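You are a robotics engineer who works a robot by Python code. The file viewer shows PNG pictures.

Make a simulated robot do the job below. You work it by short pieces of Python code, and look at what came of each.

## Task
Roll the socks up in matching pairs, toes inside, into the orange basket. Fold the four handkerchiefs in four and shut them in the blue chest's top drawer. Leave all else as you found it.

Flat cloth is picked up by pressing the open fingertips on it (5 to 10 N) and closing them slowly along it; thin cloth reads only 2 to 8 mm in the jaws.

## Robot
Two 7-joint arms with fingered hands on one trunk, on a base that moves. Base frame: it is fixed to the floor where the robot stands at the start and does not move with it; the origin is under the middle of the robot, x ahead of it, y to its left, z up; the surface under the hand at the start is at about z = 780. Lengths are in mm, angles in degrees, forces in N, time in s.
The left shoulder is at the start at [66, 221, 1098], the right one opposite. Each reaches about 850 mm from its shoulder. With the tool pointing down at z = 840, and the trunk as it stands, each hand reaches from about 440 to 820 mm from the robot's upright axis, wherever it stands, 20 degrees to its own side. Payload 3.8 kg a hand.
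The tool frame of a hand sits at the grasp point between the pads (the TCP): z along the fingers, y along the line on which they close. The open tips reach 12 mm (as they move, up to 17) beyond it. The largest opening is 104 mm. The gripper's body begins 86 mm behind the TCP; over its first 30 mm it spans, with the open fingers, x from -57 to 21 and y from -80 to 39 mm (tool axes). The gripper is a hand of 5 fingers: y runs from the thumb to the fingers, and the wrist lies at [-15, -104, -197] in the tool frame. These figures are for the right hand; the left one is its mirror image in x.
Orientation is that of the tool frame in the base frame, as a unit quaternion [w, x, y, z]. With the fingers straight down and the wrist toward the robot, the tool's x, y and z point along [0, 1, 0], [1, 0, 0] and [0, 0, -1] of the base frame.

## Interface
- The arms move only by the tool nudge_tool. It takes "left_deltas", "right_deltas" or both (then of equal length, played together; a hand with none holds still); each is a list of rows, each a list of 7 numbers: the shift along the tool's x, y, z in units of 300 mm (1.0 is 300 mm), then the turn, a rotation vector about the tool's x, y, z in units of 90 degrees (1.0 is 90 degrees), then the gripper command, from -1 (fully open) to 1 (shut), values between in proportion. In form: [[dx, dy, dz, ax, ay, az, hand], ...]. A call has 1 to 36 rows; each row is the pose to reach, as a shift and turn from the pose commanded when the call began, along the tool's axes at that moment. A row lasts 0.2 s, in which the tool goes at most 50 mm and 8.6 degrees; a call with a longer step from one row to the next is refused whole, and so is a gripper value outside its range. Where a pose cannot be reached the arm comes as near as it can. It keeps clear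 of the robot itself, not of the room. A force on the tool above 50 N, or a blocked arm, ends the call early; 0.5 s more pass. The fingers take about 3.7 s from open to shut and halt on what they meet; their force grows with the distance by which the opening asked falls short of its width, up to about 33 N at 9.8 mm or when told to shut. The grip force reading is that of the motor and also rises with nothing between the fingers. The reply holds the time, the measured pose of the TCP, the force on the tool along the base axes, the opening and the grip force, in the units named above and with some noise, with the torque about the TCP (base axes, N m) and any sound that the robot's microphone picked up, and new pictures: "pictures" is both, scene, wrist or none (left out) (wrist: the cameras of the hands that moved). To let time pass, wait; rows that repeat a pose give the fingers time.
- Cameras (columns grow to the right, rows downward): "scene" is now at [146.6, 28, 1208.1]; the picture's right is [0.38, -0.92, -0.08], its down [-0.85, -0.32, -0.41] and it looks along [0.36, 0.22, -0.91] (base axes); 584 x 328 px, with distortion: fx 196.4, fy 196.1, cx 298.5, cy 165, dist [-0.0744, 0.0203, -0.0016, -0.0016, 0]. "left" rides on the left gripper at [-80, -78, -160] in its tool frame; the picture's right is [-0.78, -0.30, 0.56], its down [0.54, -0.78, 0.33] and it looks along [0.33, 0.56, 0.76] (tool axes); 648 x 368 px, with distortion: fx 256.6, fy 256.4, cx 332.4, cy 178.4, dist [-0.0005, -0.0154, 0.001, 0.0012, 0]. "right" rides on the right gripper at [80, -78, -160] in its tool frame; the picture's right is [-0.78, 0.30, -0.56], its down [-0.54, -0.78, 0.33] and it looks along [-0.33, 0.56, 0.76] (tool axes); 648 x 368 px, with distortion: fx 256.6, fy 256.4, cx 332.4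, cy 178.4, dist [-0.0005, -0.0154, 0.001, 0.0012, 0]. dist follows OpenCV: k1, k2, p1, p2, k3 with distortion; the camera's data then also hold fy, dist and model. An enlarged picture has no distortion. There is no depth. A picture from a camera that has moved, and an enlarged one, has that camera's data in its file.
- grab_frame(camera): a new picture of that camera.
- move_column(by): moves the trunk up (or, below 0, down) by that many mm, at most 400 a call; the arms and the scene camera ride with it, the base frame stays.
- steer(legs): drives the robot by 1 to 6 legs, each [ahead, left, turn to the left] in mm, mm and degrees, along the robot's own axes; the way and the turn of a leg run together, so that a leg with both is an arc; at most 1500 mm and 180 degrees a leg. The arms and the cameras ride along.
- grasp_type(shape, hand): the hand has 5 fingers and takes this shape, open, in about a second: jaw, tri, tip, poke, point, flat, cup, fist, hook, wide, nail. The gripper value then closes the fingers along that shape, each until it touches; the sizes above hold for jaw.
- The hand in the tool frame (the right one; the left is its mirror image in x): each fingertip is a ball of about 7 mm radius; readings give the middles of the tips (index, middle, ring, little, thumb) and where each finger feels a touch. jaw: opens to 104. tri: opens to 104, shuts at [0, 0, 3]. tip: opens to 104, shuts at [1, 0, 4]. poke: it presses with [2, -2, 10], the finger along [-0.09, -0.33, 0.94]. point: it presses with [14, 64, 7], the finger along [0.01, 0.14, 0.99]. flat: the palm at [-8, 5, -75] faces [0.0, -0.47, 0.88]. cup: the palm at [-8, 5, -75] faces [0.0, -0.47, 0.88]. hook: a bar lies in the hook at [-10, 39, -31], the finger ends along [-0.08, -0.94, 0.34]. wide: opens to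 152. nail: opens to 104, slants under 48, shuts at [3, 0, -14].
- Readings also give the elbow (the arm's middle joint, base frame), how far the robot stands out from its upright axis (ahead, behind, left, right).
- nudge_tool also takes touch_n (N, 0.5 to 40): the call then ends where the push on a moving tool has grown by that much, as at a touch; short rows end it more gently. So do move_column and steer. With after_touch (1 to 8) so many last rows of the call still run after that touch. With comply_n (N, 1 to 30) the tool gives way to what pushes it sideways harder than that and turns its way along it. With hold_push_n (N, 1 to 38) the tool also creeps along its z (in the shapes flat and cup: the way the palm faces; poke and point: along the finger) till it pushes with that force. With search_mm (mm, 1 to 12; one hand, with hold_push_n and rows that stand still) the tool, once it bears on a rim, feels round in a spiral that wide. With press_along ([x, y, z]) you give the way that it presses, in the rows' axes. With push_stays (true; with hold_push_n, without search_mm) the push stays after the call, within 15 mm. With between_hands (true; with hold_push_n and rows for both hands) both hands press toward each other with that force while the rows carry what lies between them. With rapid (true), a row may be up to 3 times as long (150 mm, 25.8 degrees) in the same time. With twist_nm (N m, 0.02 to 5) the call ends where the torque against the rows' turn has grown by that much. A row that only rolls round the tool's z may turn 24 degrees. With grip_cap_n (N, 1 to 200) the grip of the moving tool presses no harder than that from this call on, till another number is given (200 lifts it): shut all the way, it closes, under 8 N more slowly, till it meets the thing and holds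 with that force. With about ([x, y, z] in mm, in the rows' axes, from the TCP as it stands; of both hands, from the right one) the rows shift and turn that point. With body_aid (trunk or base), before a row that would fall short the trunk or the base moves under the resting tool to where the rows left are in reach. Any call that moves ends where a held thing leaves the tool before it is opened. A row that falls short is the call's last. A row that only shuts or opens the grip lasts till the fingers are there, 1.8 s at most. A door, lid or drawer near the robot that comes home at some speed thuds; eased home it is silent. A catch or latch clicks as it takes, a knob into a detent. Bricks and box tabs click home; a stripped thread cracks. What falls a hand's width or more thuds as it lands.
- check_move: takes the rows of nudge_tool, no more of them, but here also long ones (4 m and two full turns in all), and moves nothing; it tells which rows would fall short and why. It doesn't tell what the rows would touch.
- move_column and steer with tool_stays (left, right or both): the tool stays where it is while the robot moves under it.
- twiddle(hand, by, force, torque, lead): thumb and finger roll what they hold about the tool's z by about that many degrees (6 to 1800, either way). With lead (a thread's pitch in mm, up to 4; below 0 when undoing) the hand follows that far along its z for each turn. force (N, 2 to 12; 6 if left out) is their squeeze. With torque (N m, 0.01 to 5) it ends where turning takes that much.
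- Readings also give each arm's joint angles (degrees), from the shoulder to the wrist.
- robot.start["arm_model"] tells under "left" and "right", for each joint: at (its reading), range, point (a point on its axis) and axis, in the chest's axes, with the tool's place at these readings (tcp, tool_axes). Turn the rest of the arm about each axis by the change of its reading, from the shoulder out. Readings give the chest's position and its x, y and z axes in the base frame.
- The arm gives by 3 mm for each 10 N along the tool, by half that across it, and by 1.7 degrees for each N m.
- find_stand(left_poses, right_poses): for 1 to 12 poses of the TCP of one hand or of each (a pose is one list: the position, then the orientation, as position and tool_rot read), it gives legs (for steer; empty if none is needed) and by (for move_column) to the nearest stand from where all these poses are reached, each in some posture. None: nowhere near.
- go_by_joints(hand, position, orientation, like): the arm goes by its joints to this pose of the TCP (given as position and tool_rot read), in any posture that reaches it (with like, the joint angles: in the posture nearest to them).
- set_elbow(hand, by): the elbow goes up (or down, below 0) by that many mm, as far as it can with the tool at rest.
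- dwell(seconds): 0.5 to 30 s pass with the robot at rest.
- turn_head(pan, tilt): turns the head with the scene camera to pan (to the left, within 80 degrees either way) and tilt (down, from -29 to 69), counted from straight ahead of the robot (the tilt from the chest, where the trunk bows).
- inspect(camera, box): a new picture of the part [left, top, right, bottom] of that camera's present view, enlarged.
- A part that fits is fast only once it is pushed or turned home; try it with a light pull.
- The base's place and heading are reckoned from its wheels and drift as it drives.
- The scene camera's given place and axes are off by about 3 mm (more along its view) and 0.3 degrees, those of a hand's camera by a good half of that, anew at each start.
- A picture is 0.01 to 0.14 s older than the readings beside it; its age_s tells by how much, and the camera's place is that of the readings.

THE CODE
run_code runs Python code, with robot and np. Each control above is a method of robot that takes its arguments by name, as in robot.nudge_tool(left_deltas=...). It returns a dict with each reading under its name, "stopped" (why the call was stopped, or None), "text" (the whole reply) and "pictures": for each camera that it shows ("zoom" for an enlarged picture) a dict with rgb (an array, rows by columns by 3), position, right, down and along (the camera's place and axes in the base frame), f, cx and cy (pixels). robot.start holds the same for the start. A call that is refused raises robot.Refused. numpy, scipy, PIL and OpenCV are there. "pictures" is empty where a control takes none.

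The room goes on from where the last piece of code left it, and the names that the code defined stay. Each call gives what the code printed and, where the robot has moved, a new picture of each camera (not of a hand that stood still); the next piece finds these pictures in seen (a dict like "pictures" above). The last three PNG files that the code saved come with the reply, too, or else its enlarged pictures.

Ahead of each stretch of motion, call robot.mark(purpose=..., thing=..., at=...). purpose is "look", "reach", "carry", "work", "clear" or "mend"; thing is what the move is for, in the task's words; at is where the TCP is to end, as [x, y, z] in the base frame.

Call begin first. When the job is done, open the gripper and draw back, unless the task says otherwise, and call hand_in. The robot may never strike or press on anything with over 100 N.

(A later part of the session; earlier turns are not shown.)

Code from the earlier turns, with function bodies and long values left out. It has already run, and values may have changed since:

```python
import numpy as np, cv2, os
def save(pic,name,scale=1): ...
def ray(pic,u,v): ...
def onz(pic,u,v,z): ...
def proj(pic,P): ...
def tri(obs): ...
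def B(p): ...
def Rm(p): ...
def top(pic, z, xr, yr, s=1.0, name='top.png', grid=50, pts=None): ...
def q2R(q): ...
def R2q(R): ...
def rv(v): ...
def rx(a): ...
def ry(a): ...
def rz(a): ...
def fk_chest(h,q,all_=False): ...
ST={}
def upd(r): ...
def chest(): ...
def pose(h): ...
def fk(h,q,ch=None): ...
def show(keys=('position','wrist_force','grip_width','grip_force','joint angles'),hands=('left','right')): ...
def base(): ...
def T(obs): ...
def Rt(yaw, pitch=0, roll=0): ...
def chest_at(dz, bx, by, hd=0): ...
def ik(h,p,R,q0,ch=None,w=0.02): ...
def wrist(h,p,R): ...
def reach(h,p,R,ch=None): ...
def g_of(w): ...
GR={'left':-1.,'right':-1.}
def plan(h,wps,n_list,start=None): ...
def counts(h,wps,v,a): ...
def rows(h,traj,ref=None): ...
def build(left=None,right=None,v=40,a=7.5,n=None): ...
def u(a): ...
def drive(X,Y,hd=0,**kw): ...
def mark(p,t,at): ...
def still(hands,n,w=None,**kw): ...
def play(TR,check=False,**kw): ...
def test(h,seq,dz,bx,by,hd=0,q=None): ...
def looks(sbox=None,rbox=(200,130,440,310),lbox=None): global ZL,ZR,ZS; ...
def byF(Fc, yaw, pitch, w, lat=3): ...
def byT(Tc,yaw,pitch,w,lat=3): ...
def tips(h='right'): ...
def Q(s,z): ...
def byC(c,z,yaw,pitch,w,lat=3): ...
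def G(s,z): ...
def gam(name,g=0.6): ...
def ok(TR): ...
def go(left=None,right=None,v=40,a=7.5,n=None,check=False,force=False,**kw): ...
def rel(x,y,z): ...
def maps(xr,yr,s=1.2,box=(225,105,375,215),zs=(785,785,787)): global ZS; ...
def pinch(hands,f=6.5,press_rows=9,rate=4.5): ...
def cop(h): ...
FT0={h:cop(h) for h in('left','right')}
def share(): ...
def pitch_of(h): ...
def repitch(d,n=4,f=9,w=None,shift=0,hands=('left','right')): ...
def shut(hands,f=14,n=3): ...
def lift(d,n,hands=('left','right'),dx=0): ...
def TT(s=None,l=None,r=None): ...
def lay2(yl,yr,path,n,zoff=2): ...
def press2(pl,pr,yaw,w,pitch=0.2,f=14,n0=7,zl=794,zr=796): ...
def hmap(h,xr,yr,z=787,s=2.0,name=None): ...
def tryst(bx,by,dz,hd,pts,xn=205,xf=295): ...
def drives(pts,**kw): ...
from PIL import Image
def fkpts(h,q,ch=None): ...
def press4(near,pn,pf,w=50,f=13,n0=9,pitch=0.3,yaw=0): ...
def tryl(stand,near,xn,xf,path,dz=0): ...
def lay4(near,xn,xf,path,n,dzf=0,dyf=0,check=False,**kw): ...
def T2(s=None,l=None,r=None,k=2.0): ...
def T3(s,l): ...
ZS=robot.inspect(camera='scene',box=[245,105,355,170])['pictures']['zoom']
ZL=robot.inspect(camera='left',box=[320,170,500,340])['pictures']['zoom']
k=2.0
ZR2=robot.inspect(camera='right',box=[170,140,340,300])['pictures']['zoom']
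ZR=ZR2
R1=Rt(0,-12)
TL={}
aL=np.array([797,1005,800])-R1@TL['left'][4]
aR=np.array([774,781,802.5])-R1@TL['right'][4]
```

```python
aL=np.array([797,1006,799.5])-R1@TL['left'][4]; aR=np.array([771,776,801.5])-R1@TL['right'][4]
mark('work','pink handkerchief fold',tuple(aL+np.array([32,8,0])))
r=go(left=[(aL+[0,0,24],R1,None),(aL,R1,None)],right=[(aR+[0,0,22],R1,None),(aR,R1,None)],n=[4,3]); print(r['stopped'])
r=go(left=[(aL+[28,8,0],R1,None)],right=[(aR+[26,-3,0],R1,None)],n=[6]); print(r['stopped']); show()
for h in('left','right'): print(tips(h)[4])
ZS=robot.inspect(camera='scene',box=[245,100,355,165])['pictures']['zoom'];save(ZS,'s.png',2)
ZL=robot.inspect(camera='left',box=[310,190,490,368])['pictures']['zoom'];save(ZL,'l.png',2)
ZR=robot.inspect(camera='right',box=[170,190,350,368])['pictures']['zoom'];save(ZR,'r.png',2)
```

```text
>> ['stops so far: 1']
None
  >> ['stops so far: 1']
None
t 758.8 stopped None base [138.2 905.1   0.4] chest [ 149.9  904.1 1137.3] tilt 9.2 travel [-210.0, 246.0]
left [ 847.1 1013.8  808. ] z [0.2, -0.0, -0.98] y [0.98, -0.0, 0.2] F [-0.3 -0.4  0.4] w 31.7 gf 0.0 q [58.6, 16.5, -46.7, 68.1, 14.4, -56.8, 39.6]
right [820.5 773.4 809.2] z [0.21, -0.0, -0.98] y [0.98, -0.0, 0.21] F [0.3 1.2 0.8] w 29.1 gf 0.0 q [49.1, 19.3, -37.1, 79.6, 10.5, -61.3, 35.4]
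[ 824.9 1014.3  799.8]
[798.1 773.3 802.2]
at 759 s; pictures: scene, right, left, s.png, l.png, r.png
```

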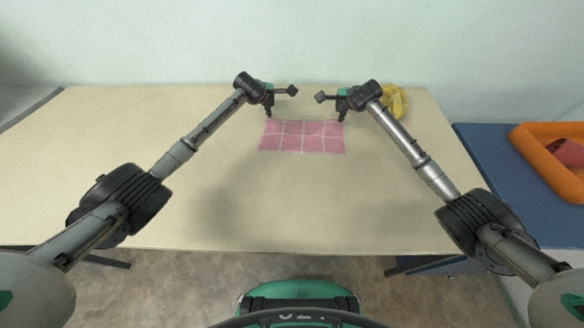

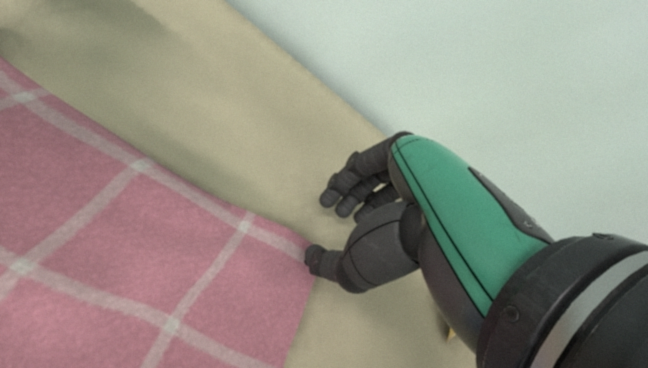

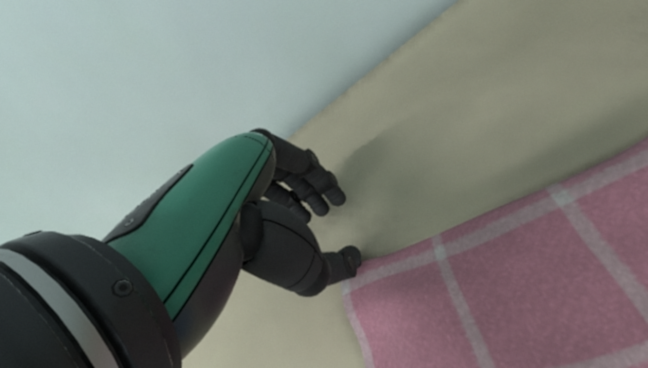

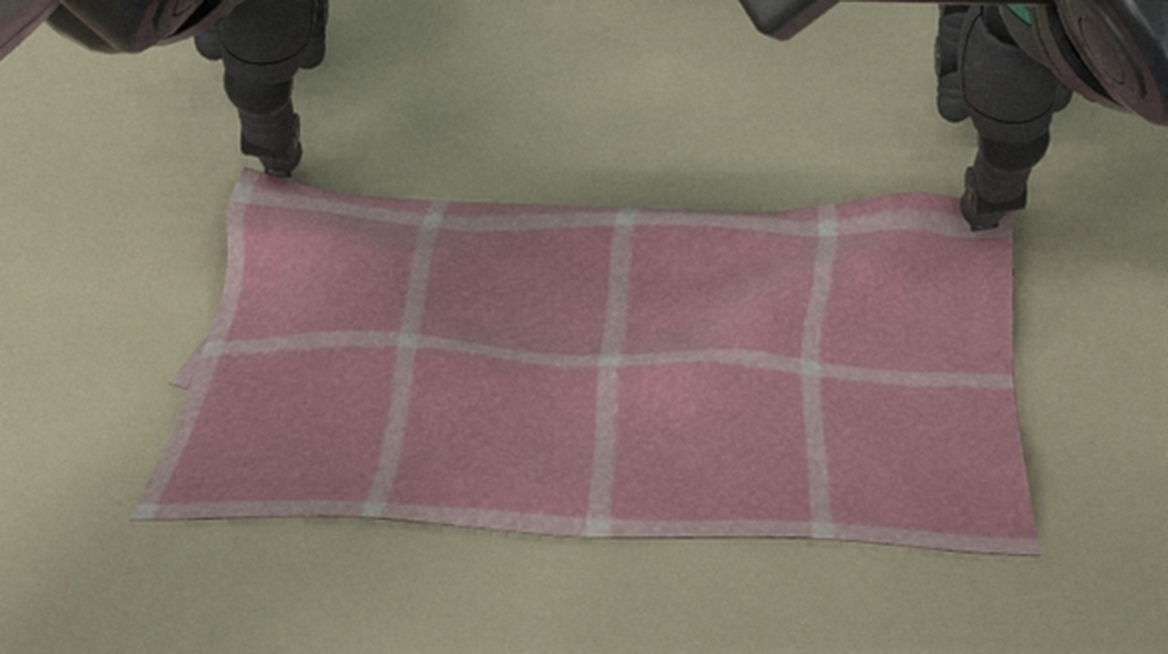

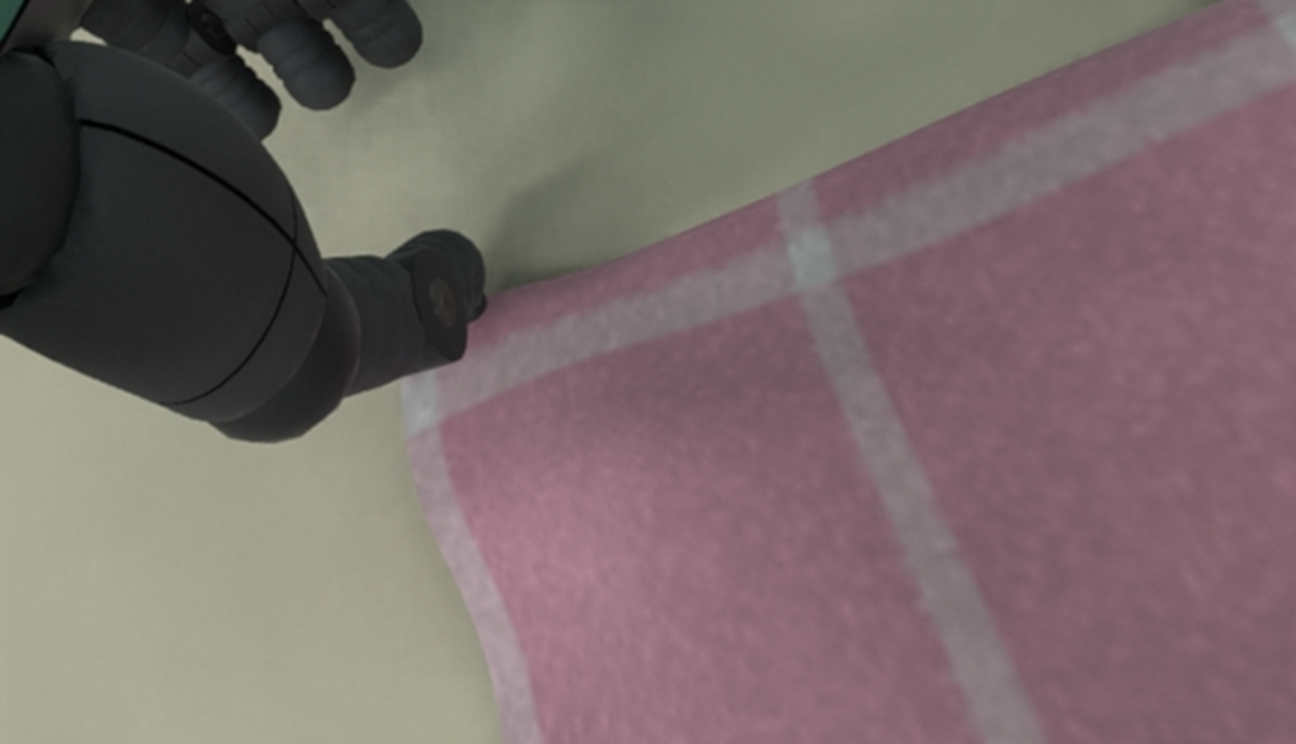

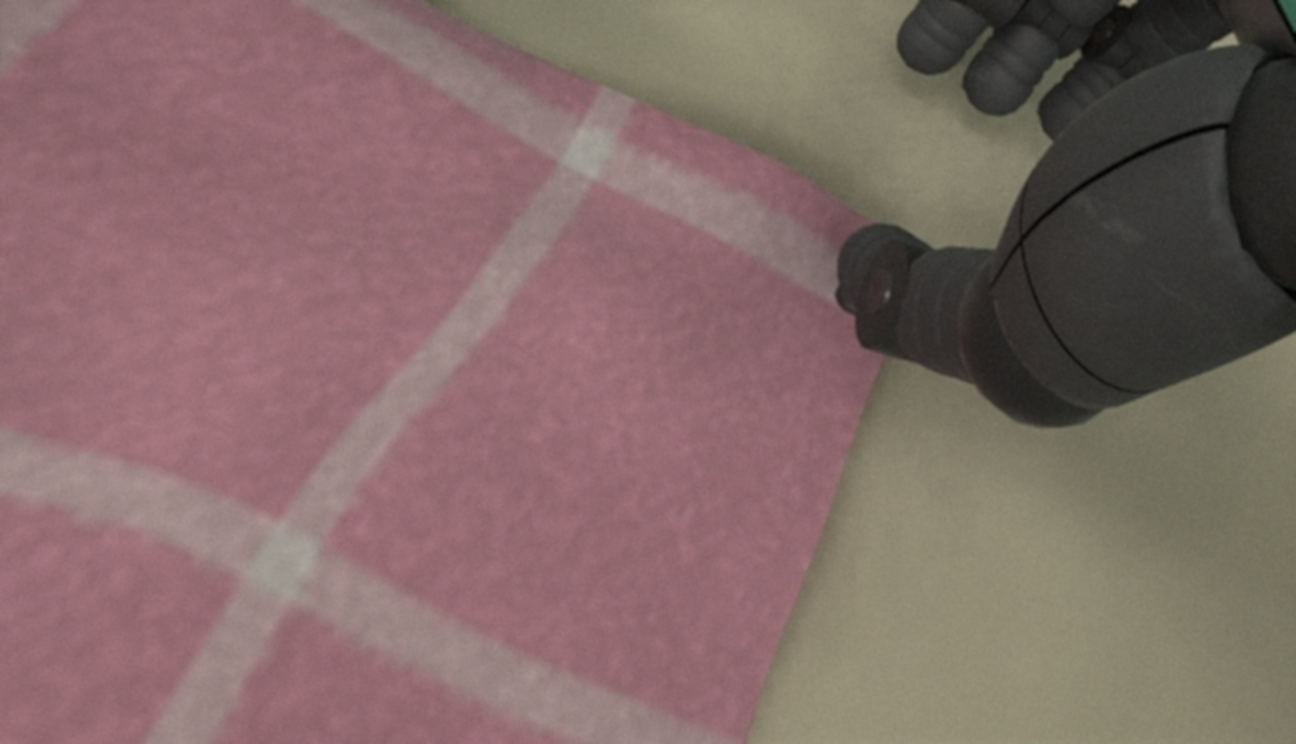

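```python
for nm,(u_,v_) in dict(topL=(132,519),botL=(168,384),topR=(1040,554)).items(): print(nm,Rm(onz(ZS,u_/2,v_/2,784)))
print('stripe end L',T2((238,193),(422,410),None),'q1',T2((431,220),(810,258),None),'q3',T2((826,228),None,(590,152)),'qrow q3',T2((812,368),None,(283,568)))
top(ZS,785,(620,860),(730,1080),3,'a.png',20)
Zs1=robot.inspect(camera='scene',box=[250,112,290,156])['pictures']['zoom']
Zs2=robot.inspect(camera='scene',box=[320,112,360,156])['pictures']['zoom']
print(Zs1['rgb'].shape)
Image.fromarray(np.hstack([Zs1['rgb'],Zs2['rgb']])).resize((1300,715),Image.BICUBIC).save('s.png')
```

```text
topL [ 671.8 1045.2  784. ]
botL [ 729.8 1041.4  784. ]
topR [660.3 762.6 784. ]
stripe end L ([808.0, 1024.0, 797.0], [0.6, 0.6]) q1 ([807.0, 958.0, 787.0], [0.2, 0.2]) q3 ([802.0, 821.0, 788.0], [1.8, 1.8]) qrow q3 ([736.0, 831.0, 787.0], [2.5, 2.5])
(327, 584, 3)
at 759 s; pictures: a.png, s.png
```

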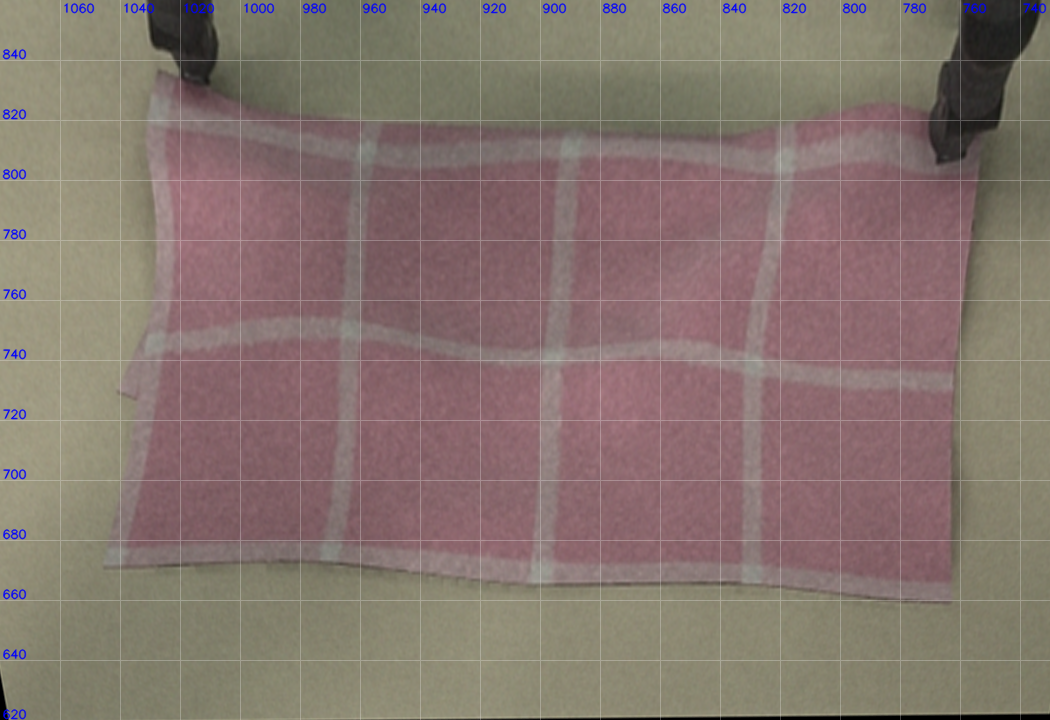

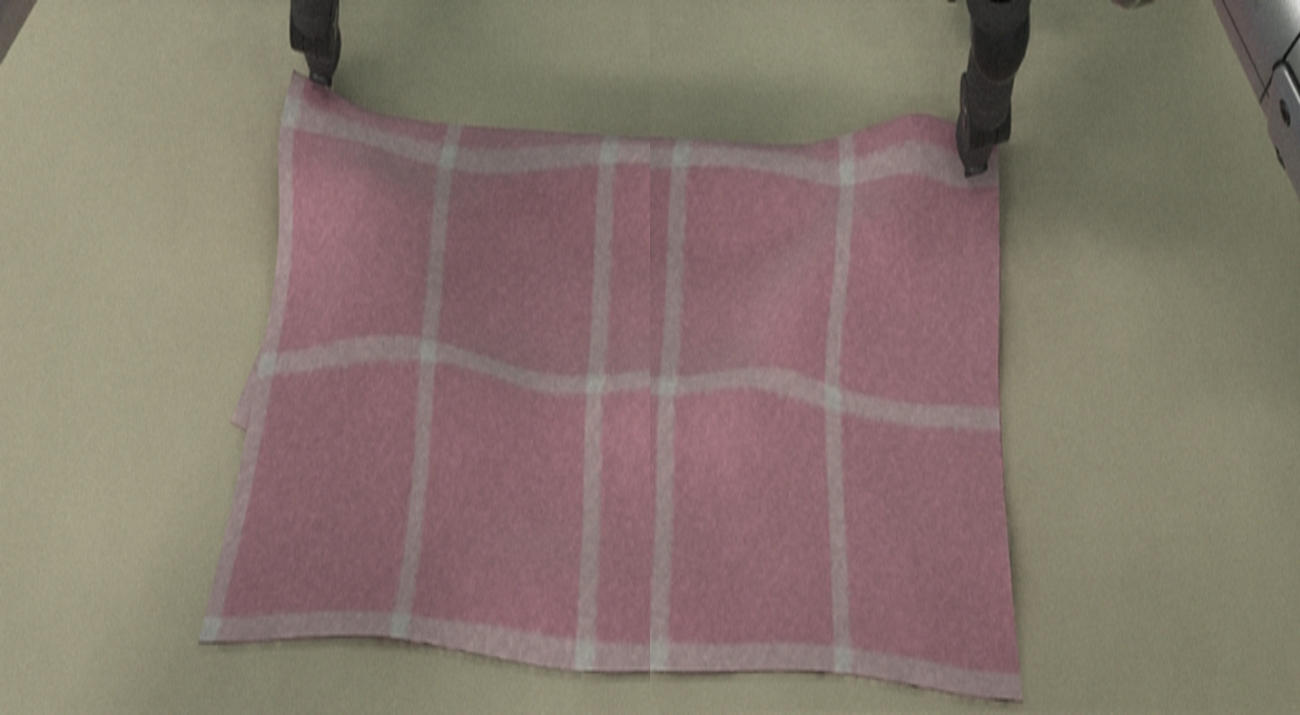

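```python
mark('look','pink handkerchief left end',(790,1090,825))
pL,_=pose('left');pR,_=pose('right')
W=dict(left=[(pL+[2,3,30],None,None),((800,1095,835),Rt(-80,-30),40)],right=[(pR+[0,0,28],None,None),((770,735,870),Rt(25,-10),40)])
go(n=[2,12],check=True,**W)
r=go(n=[2,12],**W); print(r['stopped']); show()
looks(sbox=(240,100,360,168),rbox=(100,130,400,368),lbox=(280,60,560,280))
```

```text
14 rows: ['left hand would fall short: row 14 (row 14: the arm is stretched; short by 7.0 mm and 6.0 degrees; the last pose is in reach with the trunk moved by -100.0 mm; with body_aid the robot looks for a place from which the rows are in reach)']
CHECK: ['left hand would fall short: row 14 (row 14: the arm is stretched; short by 7.0 mm and 6.0 degrees; the last pose is in reach with the trunk moved by -100.0 mm; with body_aid the robot looks for a place from which the rows are in reach)']
Traceback (most recent call last):
  File "code221", line 5, in <module>
    r=go(n=[2,12],**W); print(r['stopped']); show()
  File "code85", line 11, in go
    if not force and not ok(TR): raise RuntimeError('out of reach')
                                 ^^^^^^^^^^^^^^^^^^^^^^^^^^^^^^^^^^
RuntimeError: out of reach
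at 759 s; pictures: scene
```

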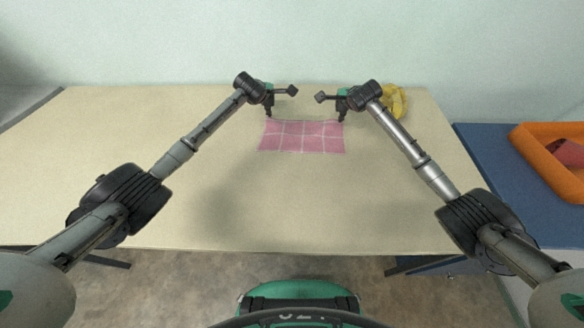

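```python
W=dict(left=[(pL+[2,3,30],None,None),((770,1090,835),Rt(-70,-30),40)],right=[(pR+[0,0,28],None,None),((770,735,870),Rt(25,-10),40)])
r=go(n=[2,11],**W); print(r['stopped']); show()
looks(sbox=(240,100,360,168),rbox=(100,130,400,368),lbox=(280,60,560,280))
```

```text
>> ['stops so far: 1']
None
t 762.0 stopped None base [138.2 905.1   0.5] chest [ 149.7  904.1 1136.7] tilt 9.2 travel [-210.0, 246.0]
left [ 769.7 1089.3  835.1] z [0.18, -0.47, -0.87] y [0.3, -0.81, 0.5] F [-0.4 -0.3  0.5] w 38.5 gf 0.0 q [55.7, 32.3, -32.3, 55.0, 109.3, -68.5, -80.4]
right [769.  734.7 870.1] z [0.16, 0.07, -0.98] y [0.89, 0.42, 0.18] F [0.3 1.2 0.5] w 39.2 gf 0.1 q [48.1, 36.1, -31.9, 93.7, 45.8, -62.4, 5.0]
at 762 s; pictures: scene, right, left, s.png, r.png, l.png
```

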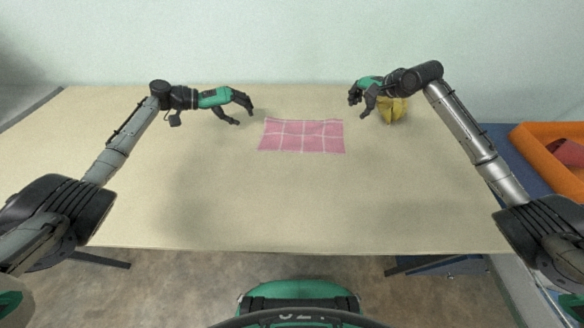

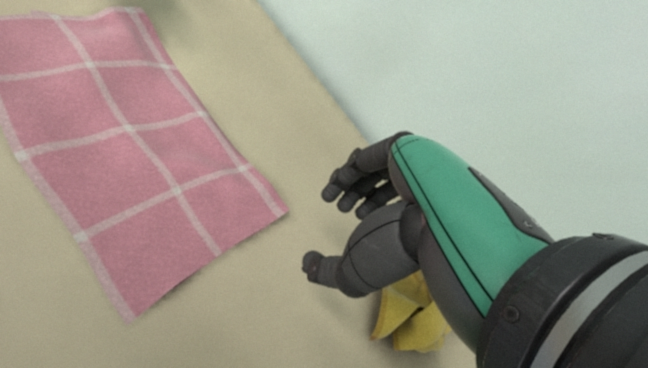

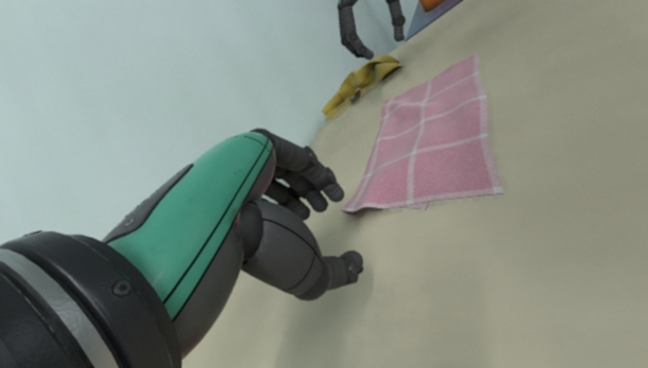

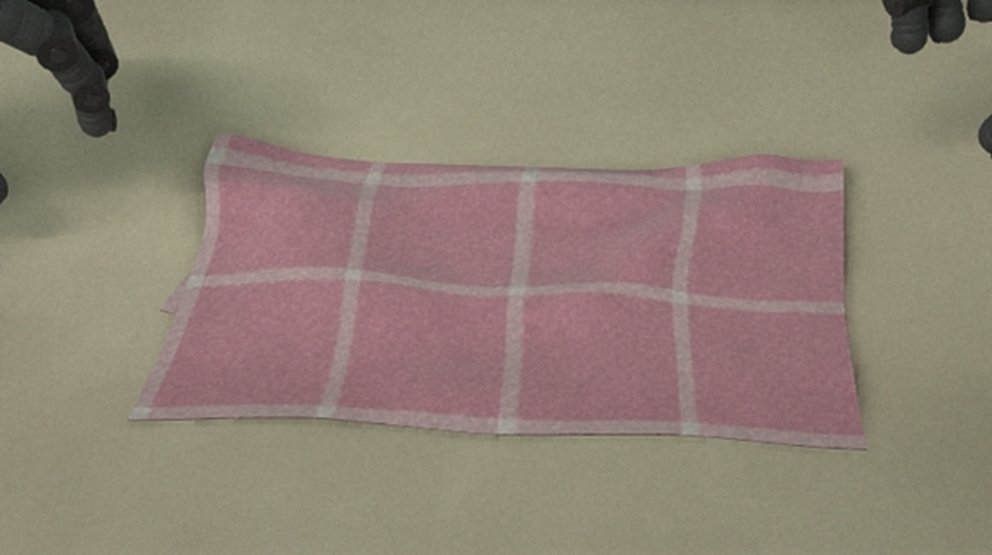

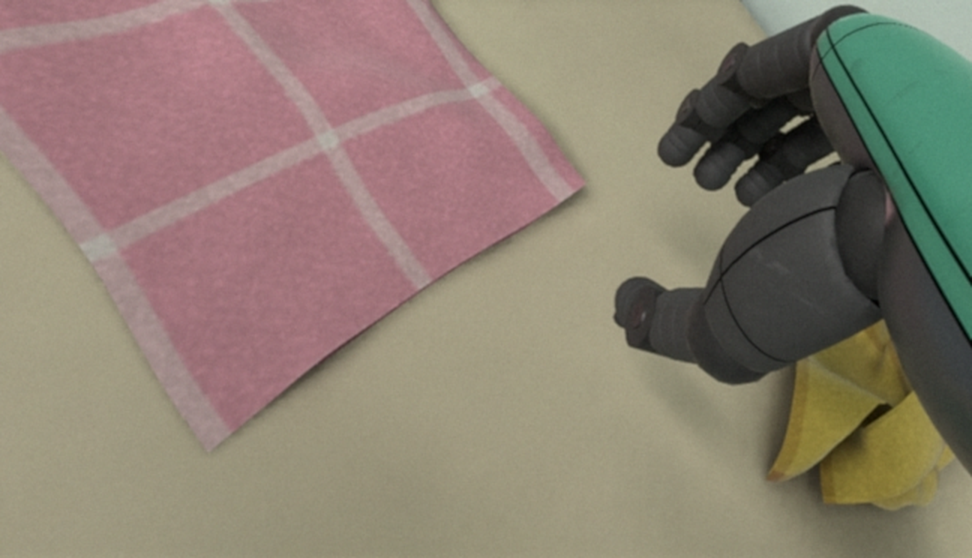

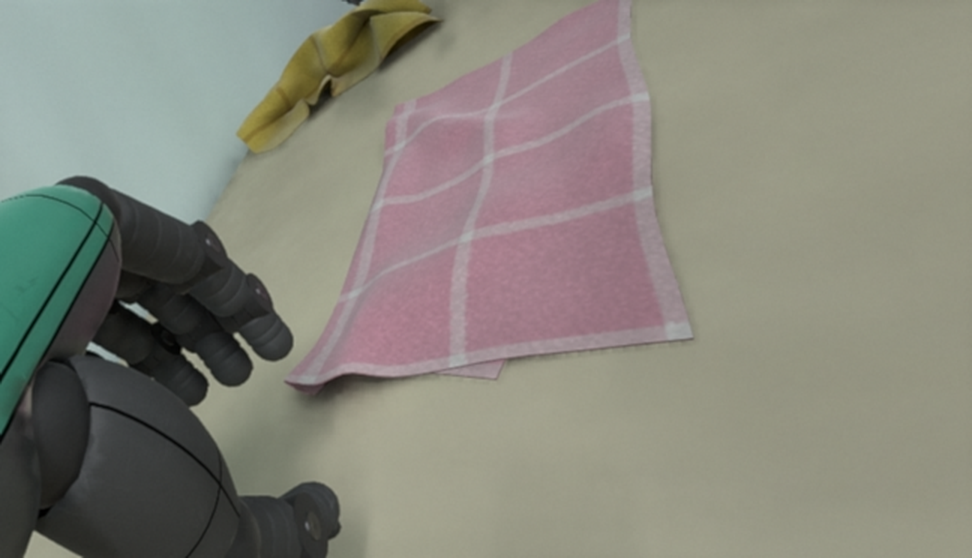

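```python
ZL=robot.inspect(camera='left',box=[335,180,440,235])['pictures']['zoom'];save(ZL,'l.png',2); gam('l.png',0.8)
Z=robot.inspect(camera='left',box=[335,192,385,222])['pictures']['zoom'];save(Z,'a.png',2); gam('a.png',0.7)
```

```text
at 762 s; pictures: l.png, a.png
```

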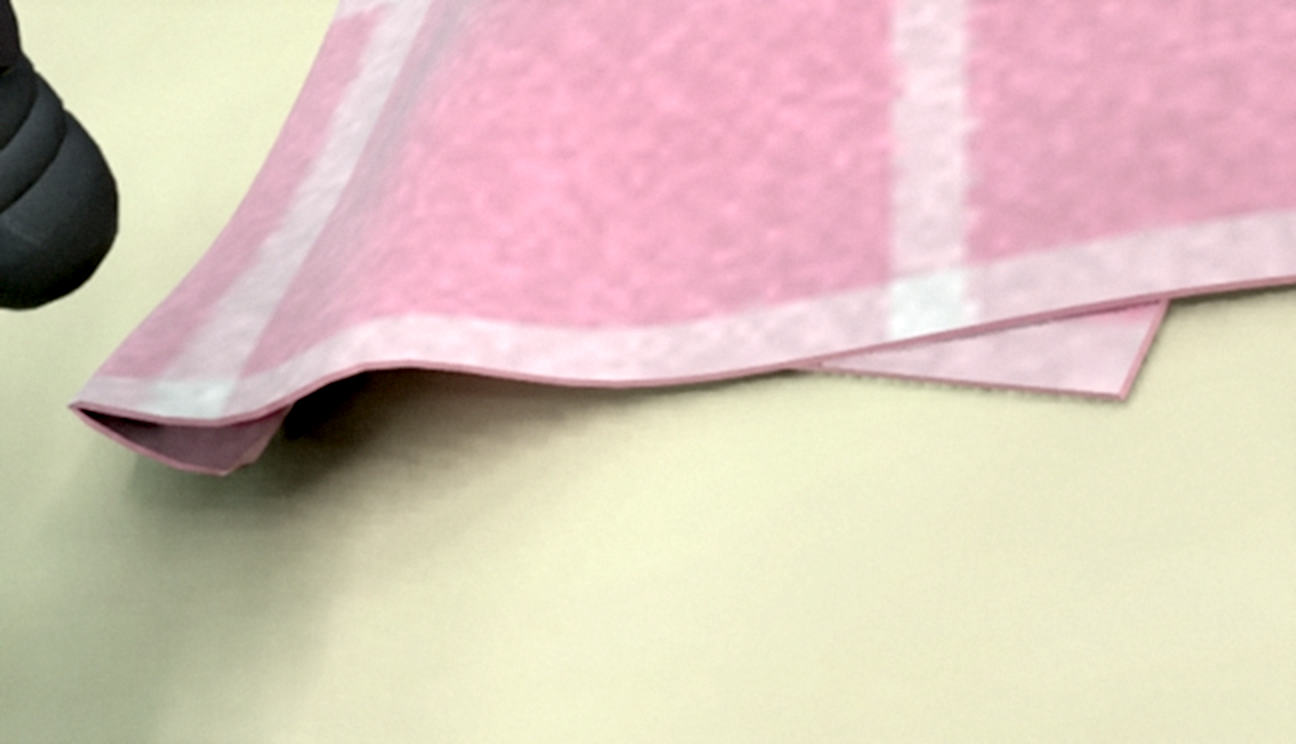

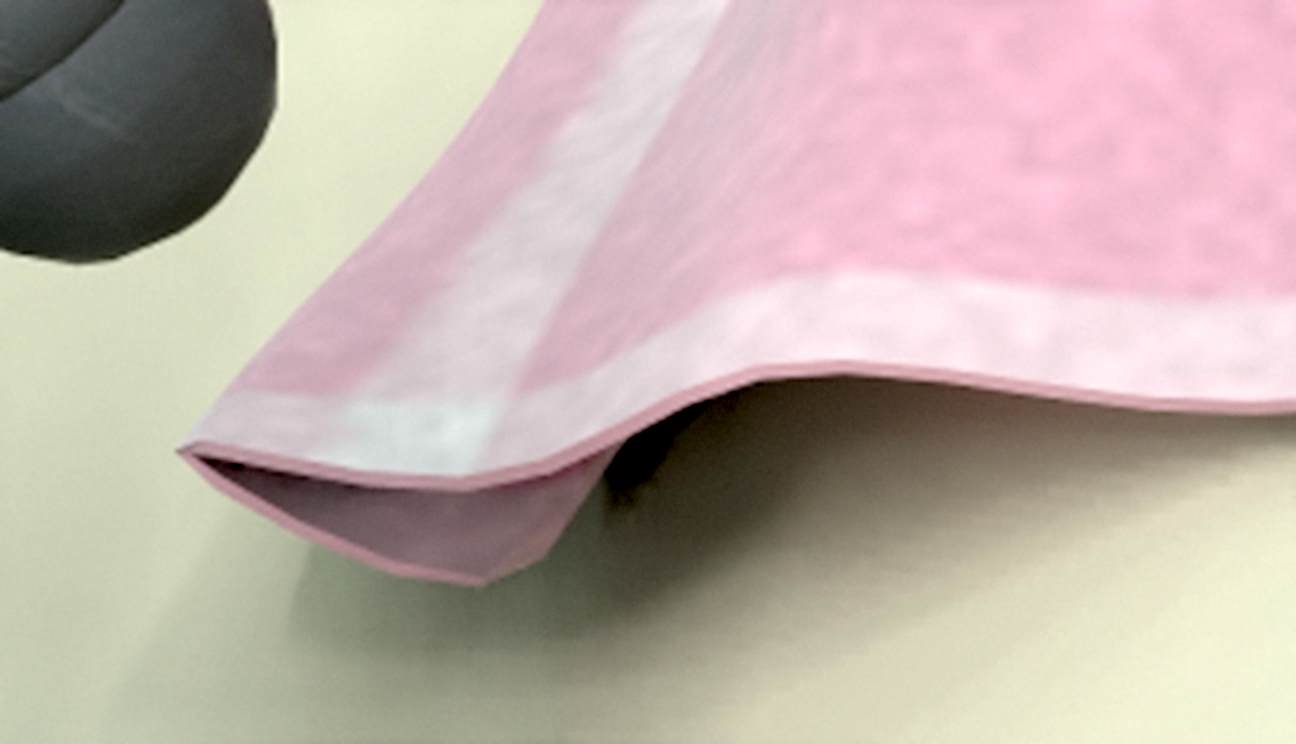

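```python
ZS=robot.inspect(camera='scene',box=[250,112,290,156])['pictures']['zoom'];save(ZS,'s.png',2)
for nm,(a,b) in dict(corner=(1125,400),e1=(1168,300),e2=(800,368),foot=(225,473),foot2=(285,435)).items(): print(nm,Rm(onz(ZL,a/2,b/2,782)),Rm(onz(ZL,a/2,b/2,784)))
print(ST['left_joint angles'])
```

```text
corner [ 730.8 1041.4  782. ] [ 729.7 1043.5  784. ]
e1 [ 727.9 1033.   782. ] [ 726.8 1035.1  784. ]
e2 [ 758.1 1028.7  782. ] [ 756.6 1030.9  784. ]
foot [ 818.9 1019.8  782. ] [ 816.6 1022.2  784. ]
foot2 [ 812.6 1017.4  782. ] [ 810.4 1019.8  784. ]
[55.7, 32.3, -32.3, 55.0, 109.3, -68.5, -80.4]
at 762 s; pictures: s.png
```

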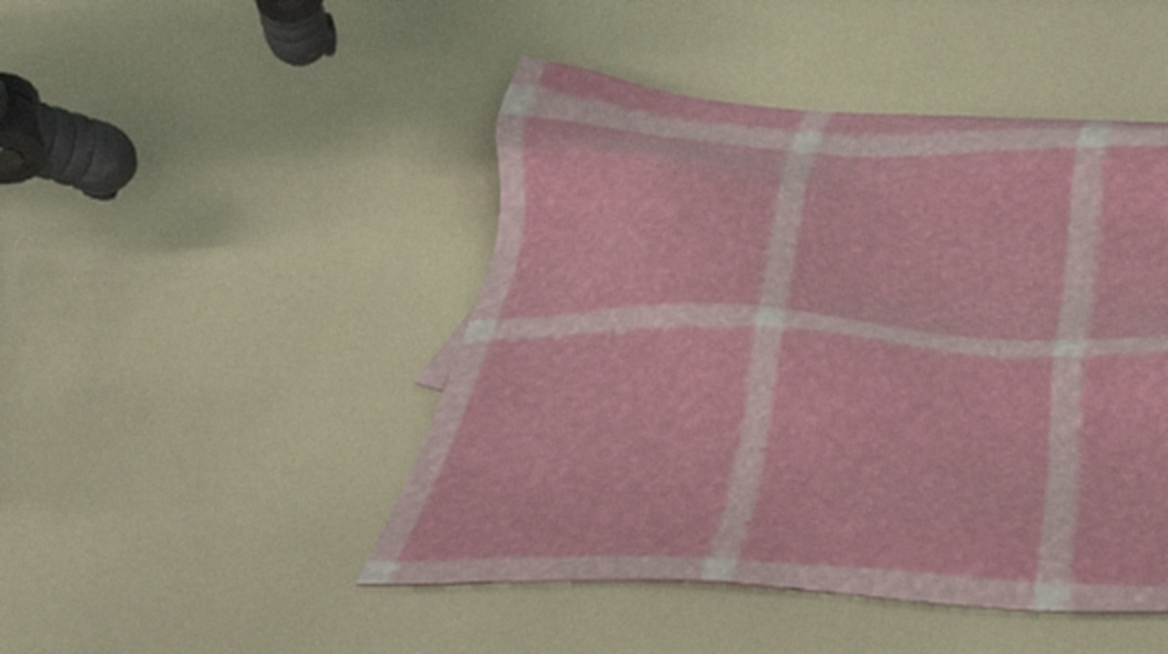

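```python
mark('mend','pink handkerchief tuck',(778,1026,794))
r=robot.grasp_type(shape='tip',hand='left'); upd(r); GR['left']=-1
R1=Rt(-19.5,0)
r=go(left=[((775,1050,845),Rt(-35,-8),75),((777.5,1026,815),R1,65)],n=[6,4]); print(r['stopped']); show(hands=['left']); print(tips('left')[[0,4]])
FT0['left']=cop('left')
pl_=robot.grab_frame(camera='left')['pictures']['left']
top(pl_,782,(690,850),(960,1080),5,'a.png',10,pts=tips('left')[[0,4]])
```

```text
>> ['stops so far: 1']
None
t 765.4 stopped None base [138.2 905.1   0.5] chest [ 150.1  903.8 1136.4] tilt 9.2 travel [-210.0, 246.0]
left [ 777.6 1026.3  814.7] z [-0.0, -0.0, -1.0] y [0.94, -0.33, 0.0] F [-0.1 -0.3  0.6] w 63.7 gf 0.0 q [63.4, 31.0, -56.0, 80.3, 45.5, -61.6, 20.7]
[[ 814.7 1013.1  811.3]
 [ 740.  1039.2  812. ]]
at 765 s; pictures: scene, left, a.png
```

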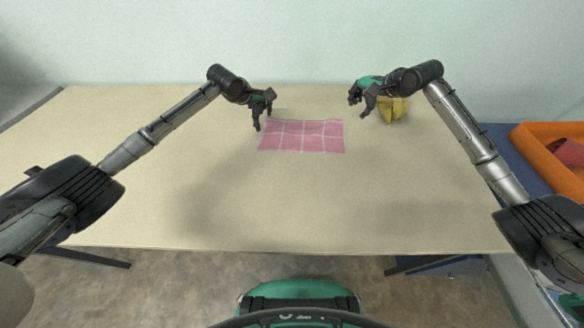

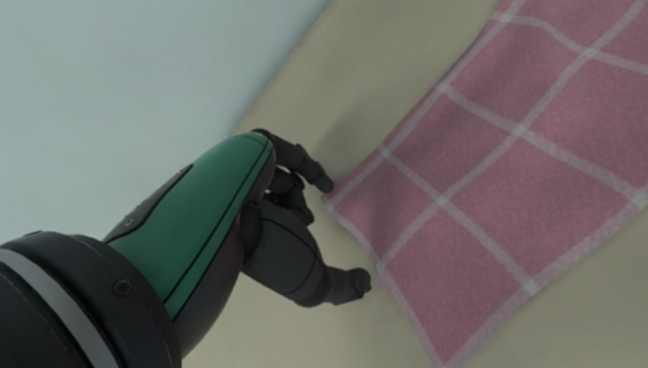

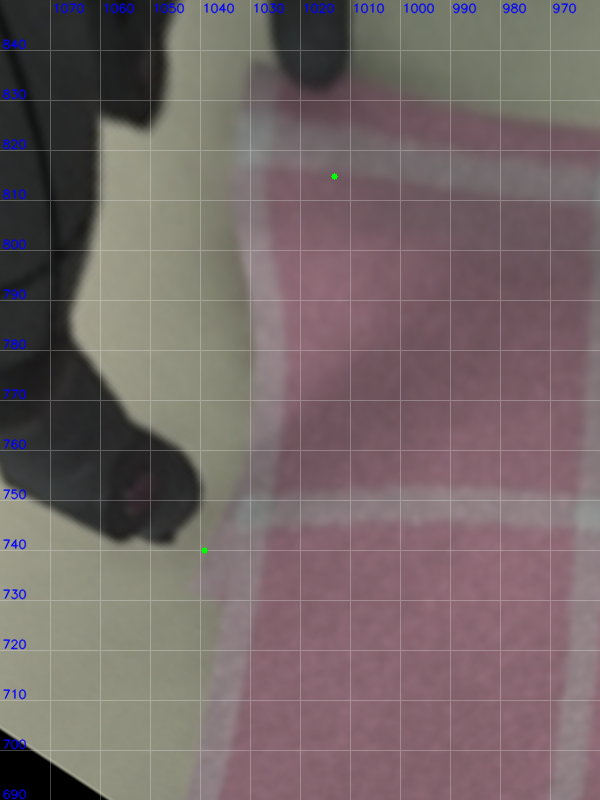

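```python
r=go(left=[((778.5,1024.8,795),R1,None)],n=[3]); print(r['stopped'])
r=still(['left'],4,hold_push_n=9); print(r['stopped']); show(hands=['left']); FT0['right']=cop('right'); share()
looks(sbox=(250,112,290,156),rbox=None,lbox=(300,160,450,330))
```

```text
>> ['stops so far: 1']
None
  >> ['stops so far: 1']
None
t 767.5 stopped None base [138.1 905.1   0.5] chest [ 148.6  904.  1136.9] tilt 9.1 travel [-210.0, 246.0]
left [ 778.9 1024.6  795.7] z [0.01, -0.0, -1.0] y [0.94, -0.33, 0.01] F [-0.7  1.2  9. ] w 66.5 gf 0.0 q [62.7, 30.5, -58.0, 78.4, 44.5, -58.1, 21.2]
left [ 778.9 1024.6  795.7] Fz 8.4 CoP tool x,y [ 5.1 39.2] tips z [792.7 843.2 851.2 792.1]
at 768 s; pictures: scene, left, s.png, l.png
```

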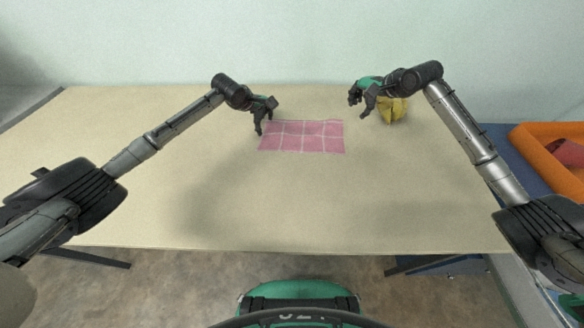

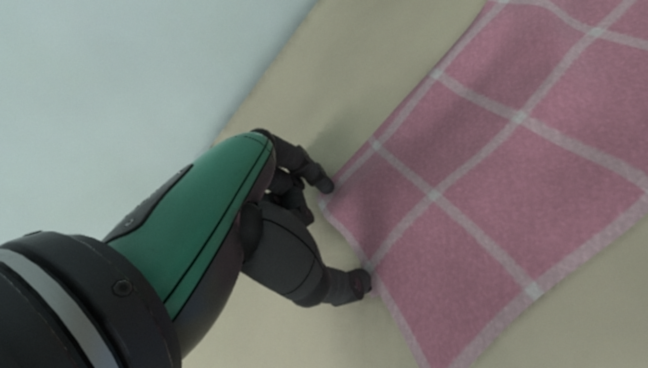

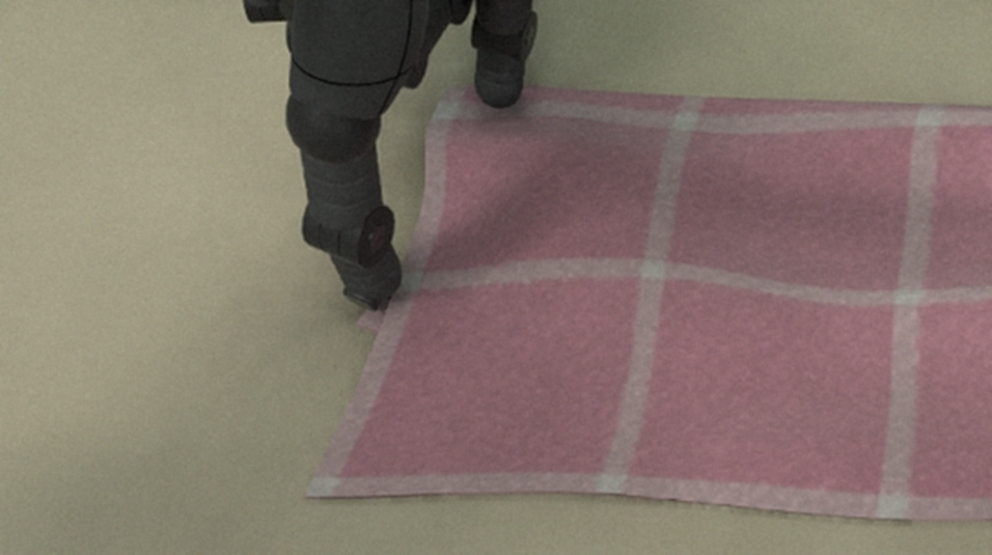

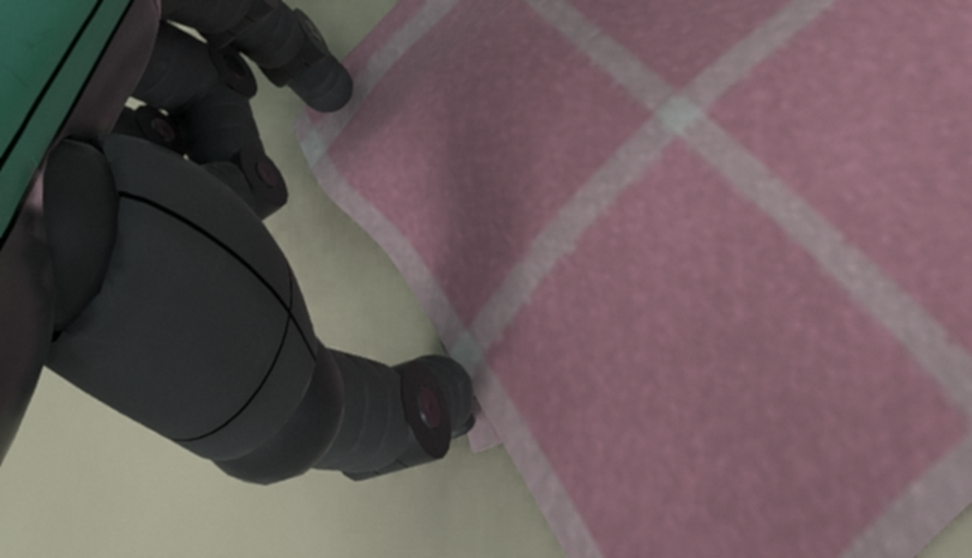

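```python
p,R=pose('left')
R2=R@rx(-1.9)
r=go(left=[(p+np.array([-0.5,-0.5,-1.2]),R2,None),(p+np.array([-0.5,-0.5,-1.2]),R2,None)],n=[1,3],hold_push_n=9); print(r['stopped']); show(hands=['left']); share(); print(tips('left')[[0,4]])
```

```text
>> ['left_touch: [-, -, -, -, [-2.6, -44.5, 12.0]]', 'stops so far: 1']
None
t 768.6 stopped None base [138.2 905.1   0.4] chest [ 148.9  903.7 1136.8] tilt 9.1 travel [-210.0, 246.0]
left [ 778.2 1024.1  795.9] z [0.03, -0.01, -1.0] y [0.94, -0.33, 0.03] F [ 0.5 -0.1  8.9] w 66.1 gf 0.0 q [62.0, 31.1, -57.7, 79.5, 44.0, -57.3, 21.9]
left [ 778.2 1024.1  795.9] Fz 8.3 CoP tool x,y [  4.4 -45.8] tips z [793.  843.3 851.2 791.5]
[[ 815.8 1010.8  793. ]
 [ 741.6 1037.9  791.5]]
at 769 s; pictures: scene
```

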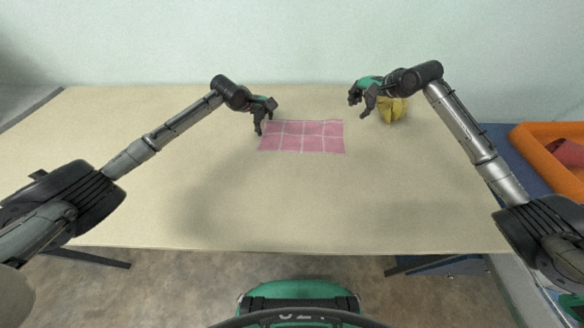

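```python
p,R=pose('left')
R2=R@rx(0.65)
r=go(left=[(p,R2,None),(p,R2,None)],n=[1,2],hold_push_n=11); print(r['stopped']); share()
p,R=pose('left')
r=go(left=[(p-R[:,1]*np.array([1,1,0])*14,R,94)],n=[8],hold_push_n=11); print(r['stopped']); show(hands=['left']); share(); print(tips('left')[[0,4]])
looks(sbox=(250,112,290,156),rbox=None,lbox=(300,160,470,360))
```

```text
>> ['left_touch: [-, -, -, -, [-2.6, -46.3, 11.3]]', 'stops so far: 1']
None
left [ 778.6 1024.1  795.4] Fz 10.7 CoP tool x,y [  2.5 -30.9] tips z [792.3 842.9 850.8 791.9]
  >> ['left_touch: [-, -, -, -, [-1.9, -51.8, 9.5]]', 'stops so far: 1']
None
t 771.6 stopped None base [138.2 905.1   0.4] chest [ 148.7  903.5 1136.8] tilt 9.1 travel [-210.0, 246.0]
left [ 764.9 1027.6  793.8] z [0.01, -0.0, -1.0] y [0.94, -0.34, 0.01] F [ 1.5 -0.7 11.7] w 89.7 gf 0.0 q [60.8, 33.0, -57.6, 82.8, 43.8, -58.6, 22.9]
left [ 764.9 1027.6  793.8] Fz 11.1 CoP tool x,y [ -0.6 -54.9] tips z [790.4 841.3 849.2 789.9]
[[ 815.4 1009.3  790.4]
 [ 714.8 1043.1  789.9]]
at 772 s; pictures: scene, left, s.png, l.png
```

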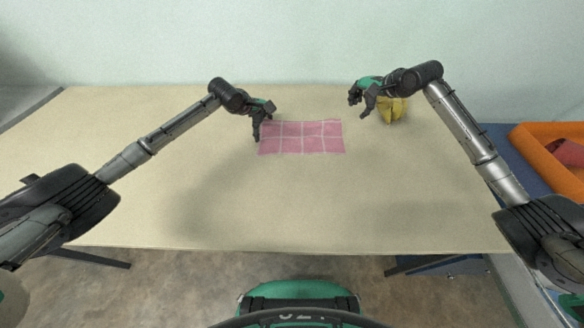

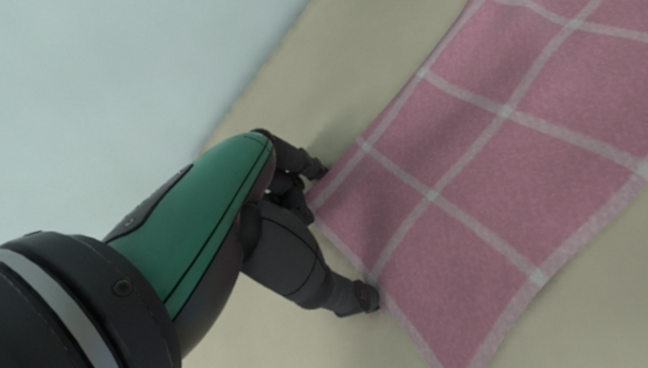

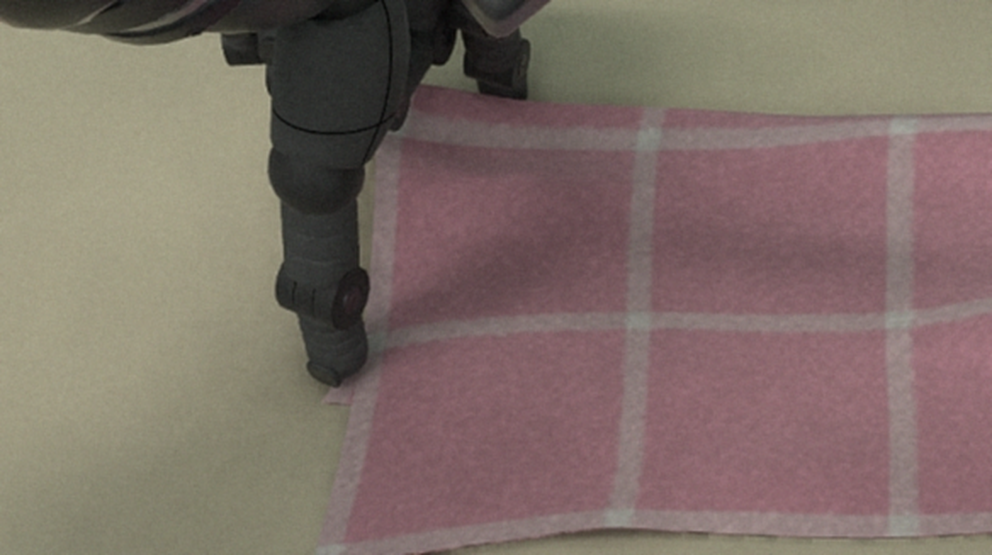

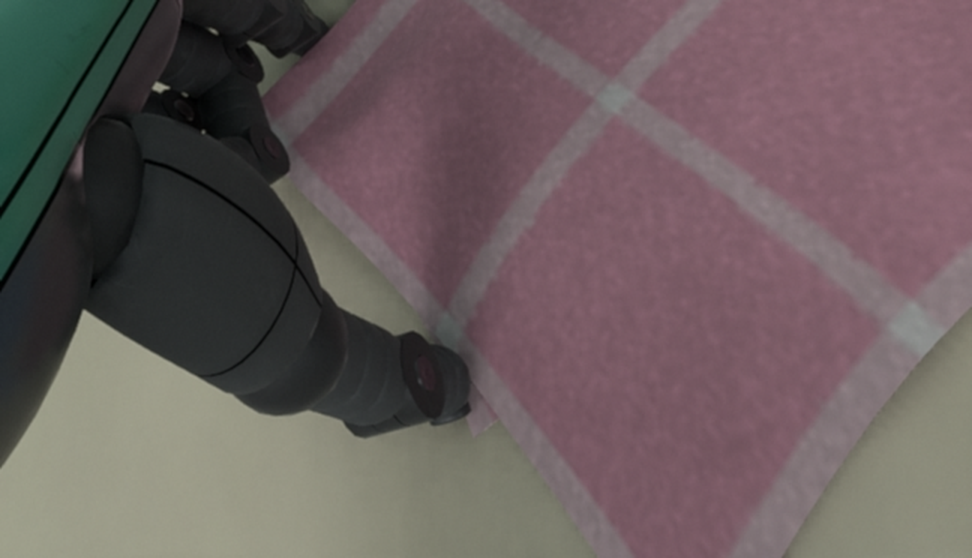

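```python
GR['left']=g_of(ST['left_grip_width'])
p,R=pose('left')
R1=Rt(-19.5,-0.3)
r=go(left=[(p+[0,0,24],None,None),((749,1031,818),R1,56)],n=[2,6]); print(r['stopped']); show(hands=['left']); print(tips('left')[[0,4]])
FT0['left']=cop('left')
pl_=robot.grab_frame(camera='left')['pictures']['left']
ZS=robot.inspect(camera='scene',box=[250,112,290,156])['pictures']['zoom']
Image.fromarray(np.hstack([top(pl_,782,(670,830),(960,1080),5,None,10,pts=tips('left')[[0,4]]),top(ZS,784,(670,830),(960,1080),5,None,10,pts=tips('left')[[0,4]])])).save('a.png')
```

```text
>> ['stops so far: 1']
None
t 773.5 stopped None base [138.2 905.1   0.5] chest [ 149.7  903.9 1136.8] tilt 9.2 travel [-210.0, 246.0]
left [ 748.7 1032.7  811. ] z [0.02, -0.0, -1.0] y [0.94, -0.33, 0.02] F [ 0.1 -0.6  0.5] w 54.7 gf 0.0 q [59.9, 36.4, -56.3, 89.5, 43.8, -61.5, 25.1]
[[ 781.8 1021.5  807. ]
 [ 715.3 1044.4  807.6]]
at 774 s; pictures: scene, left, a.png
```

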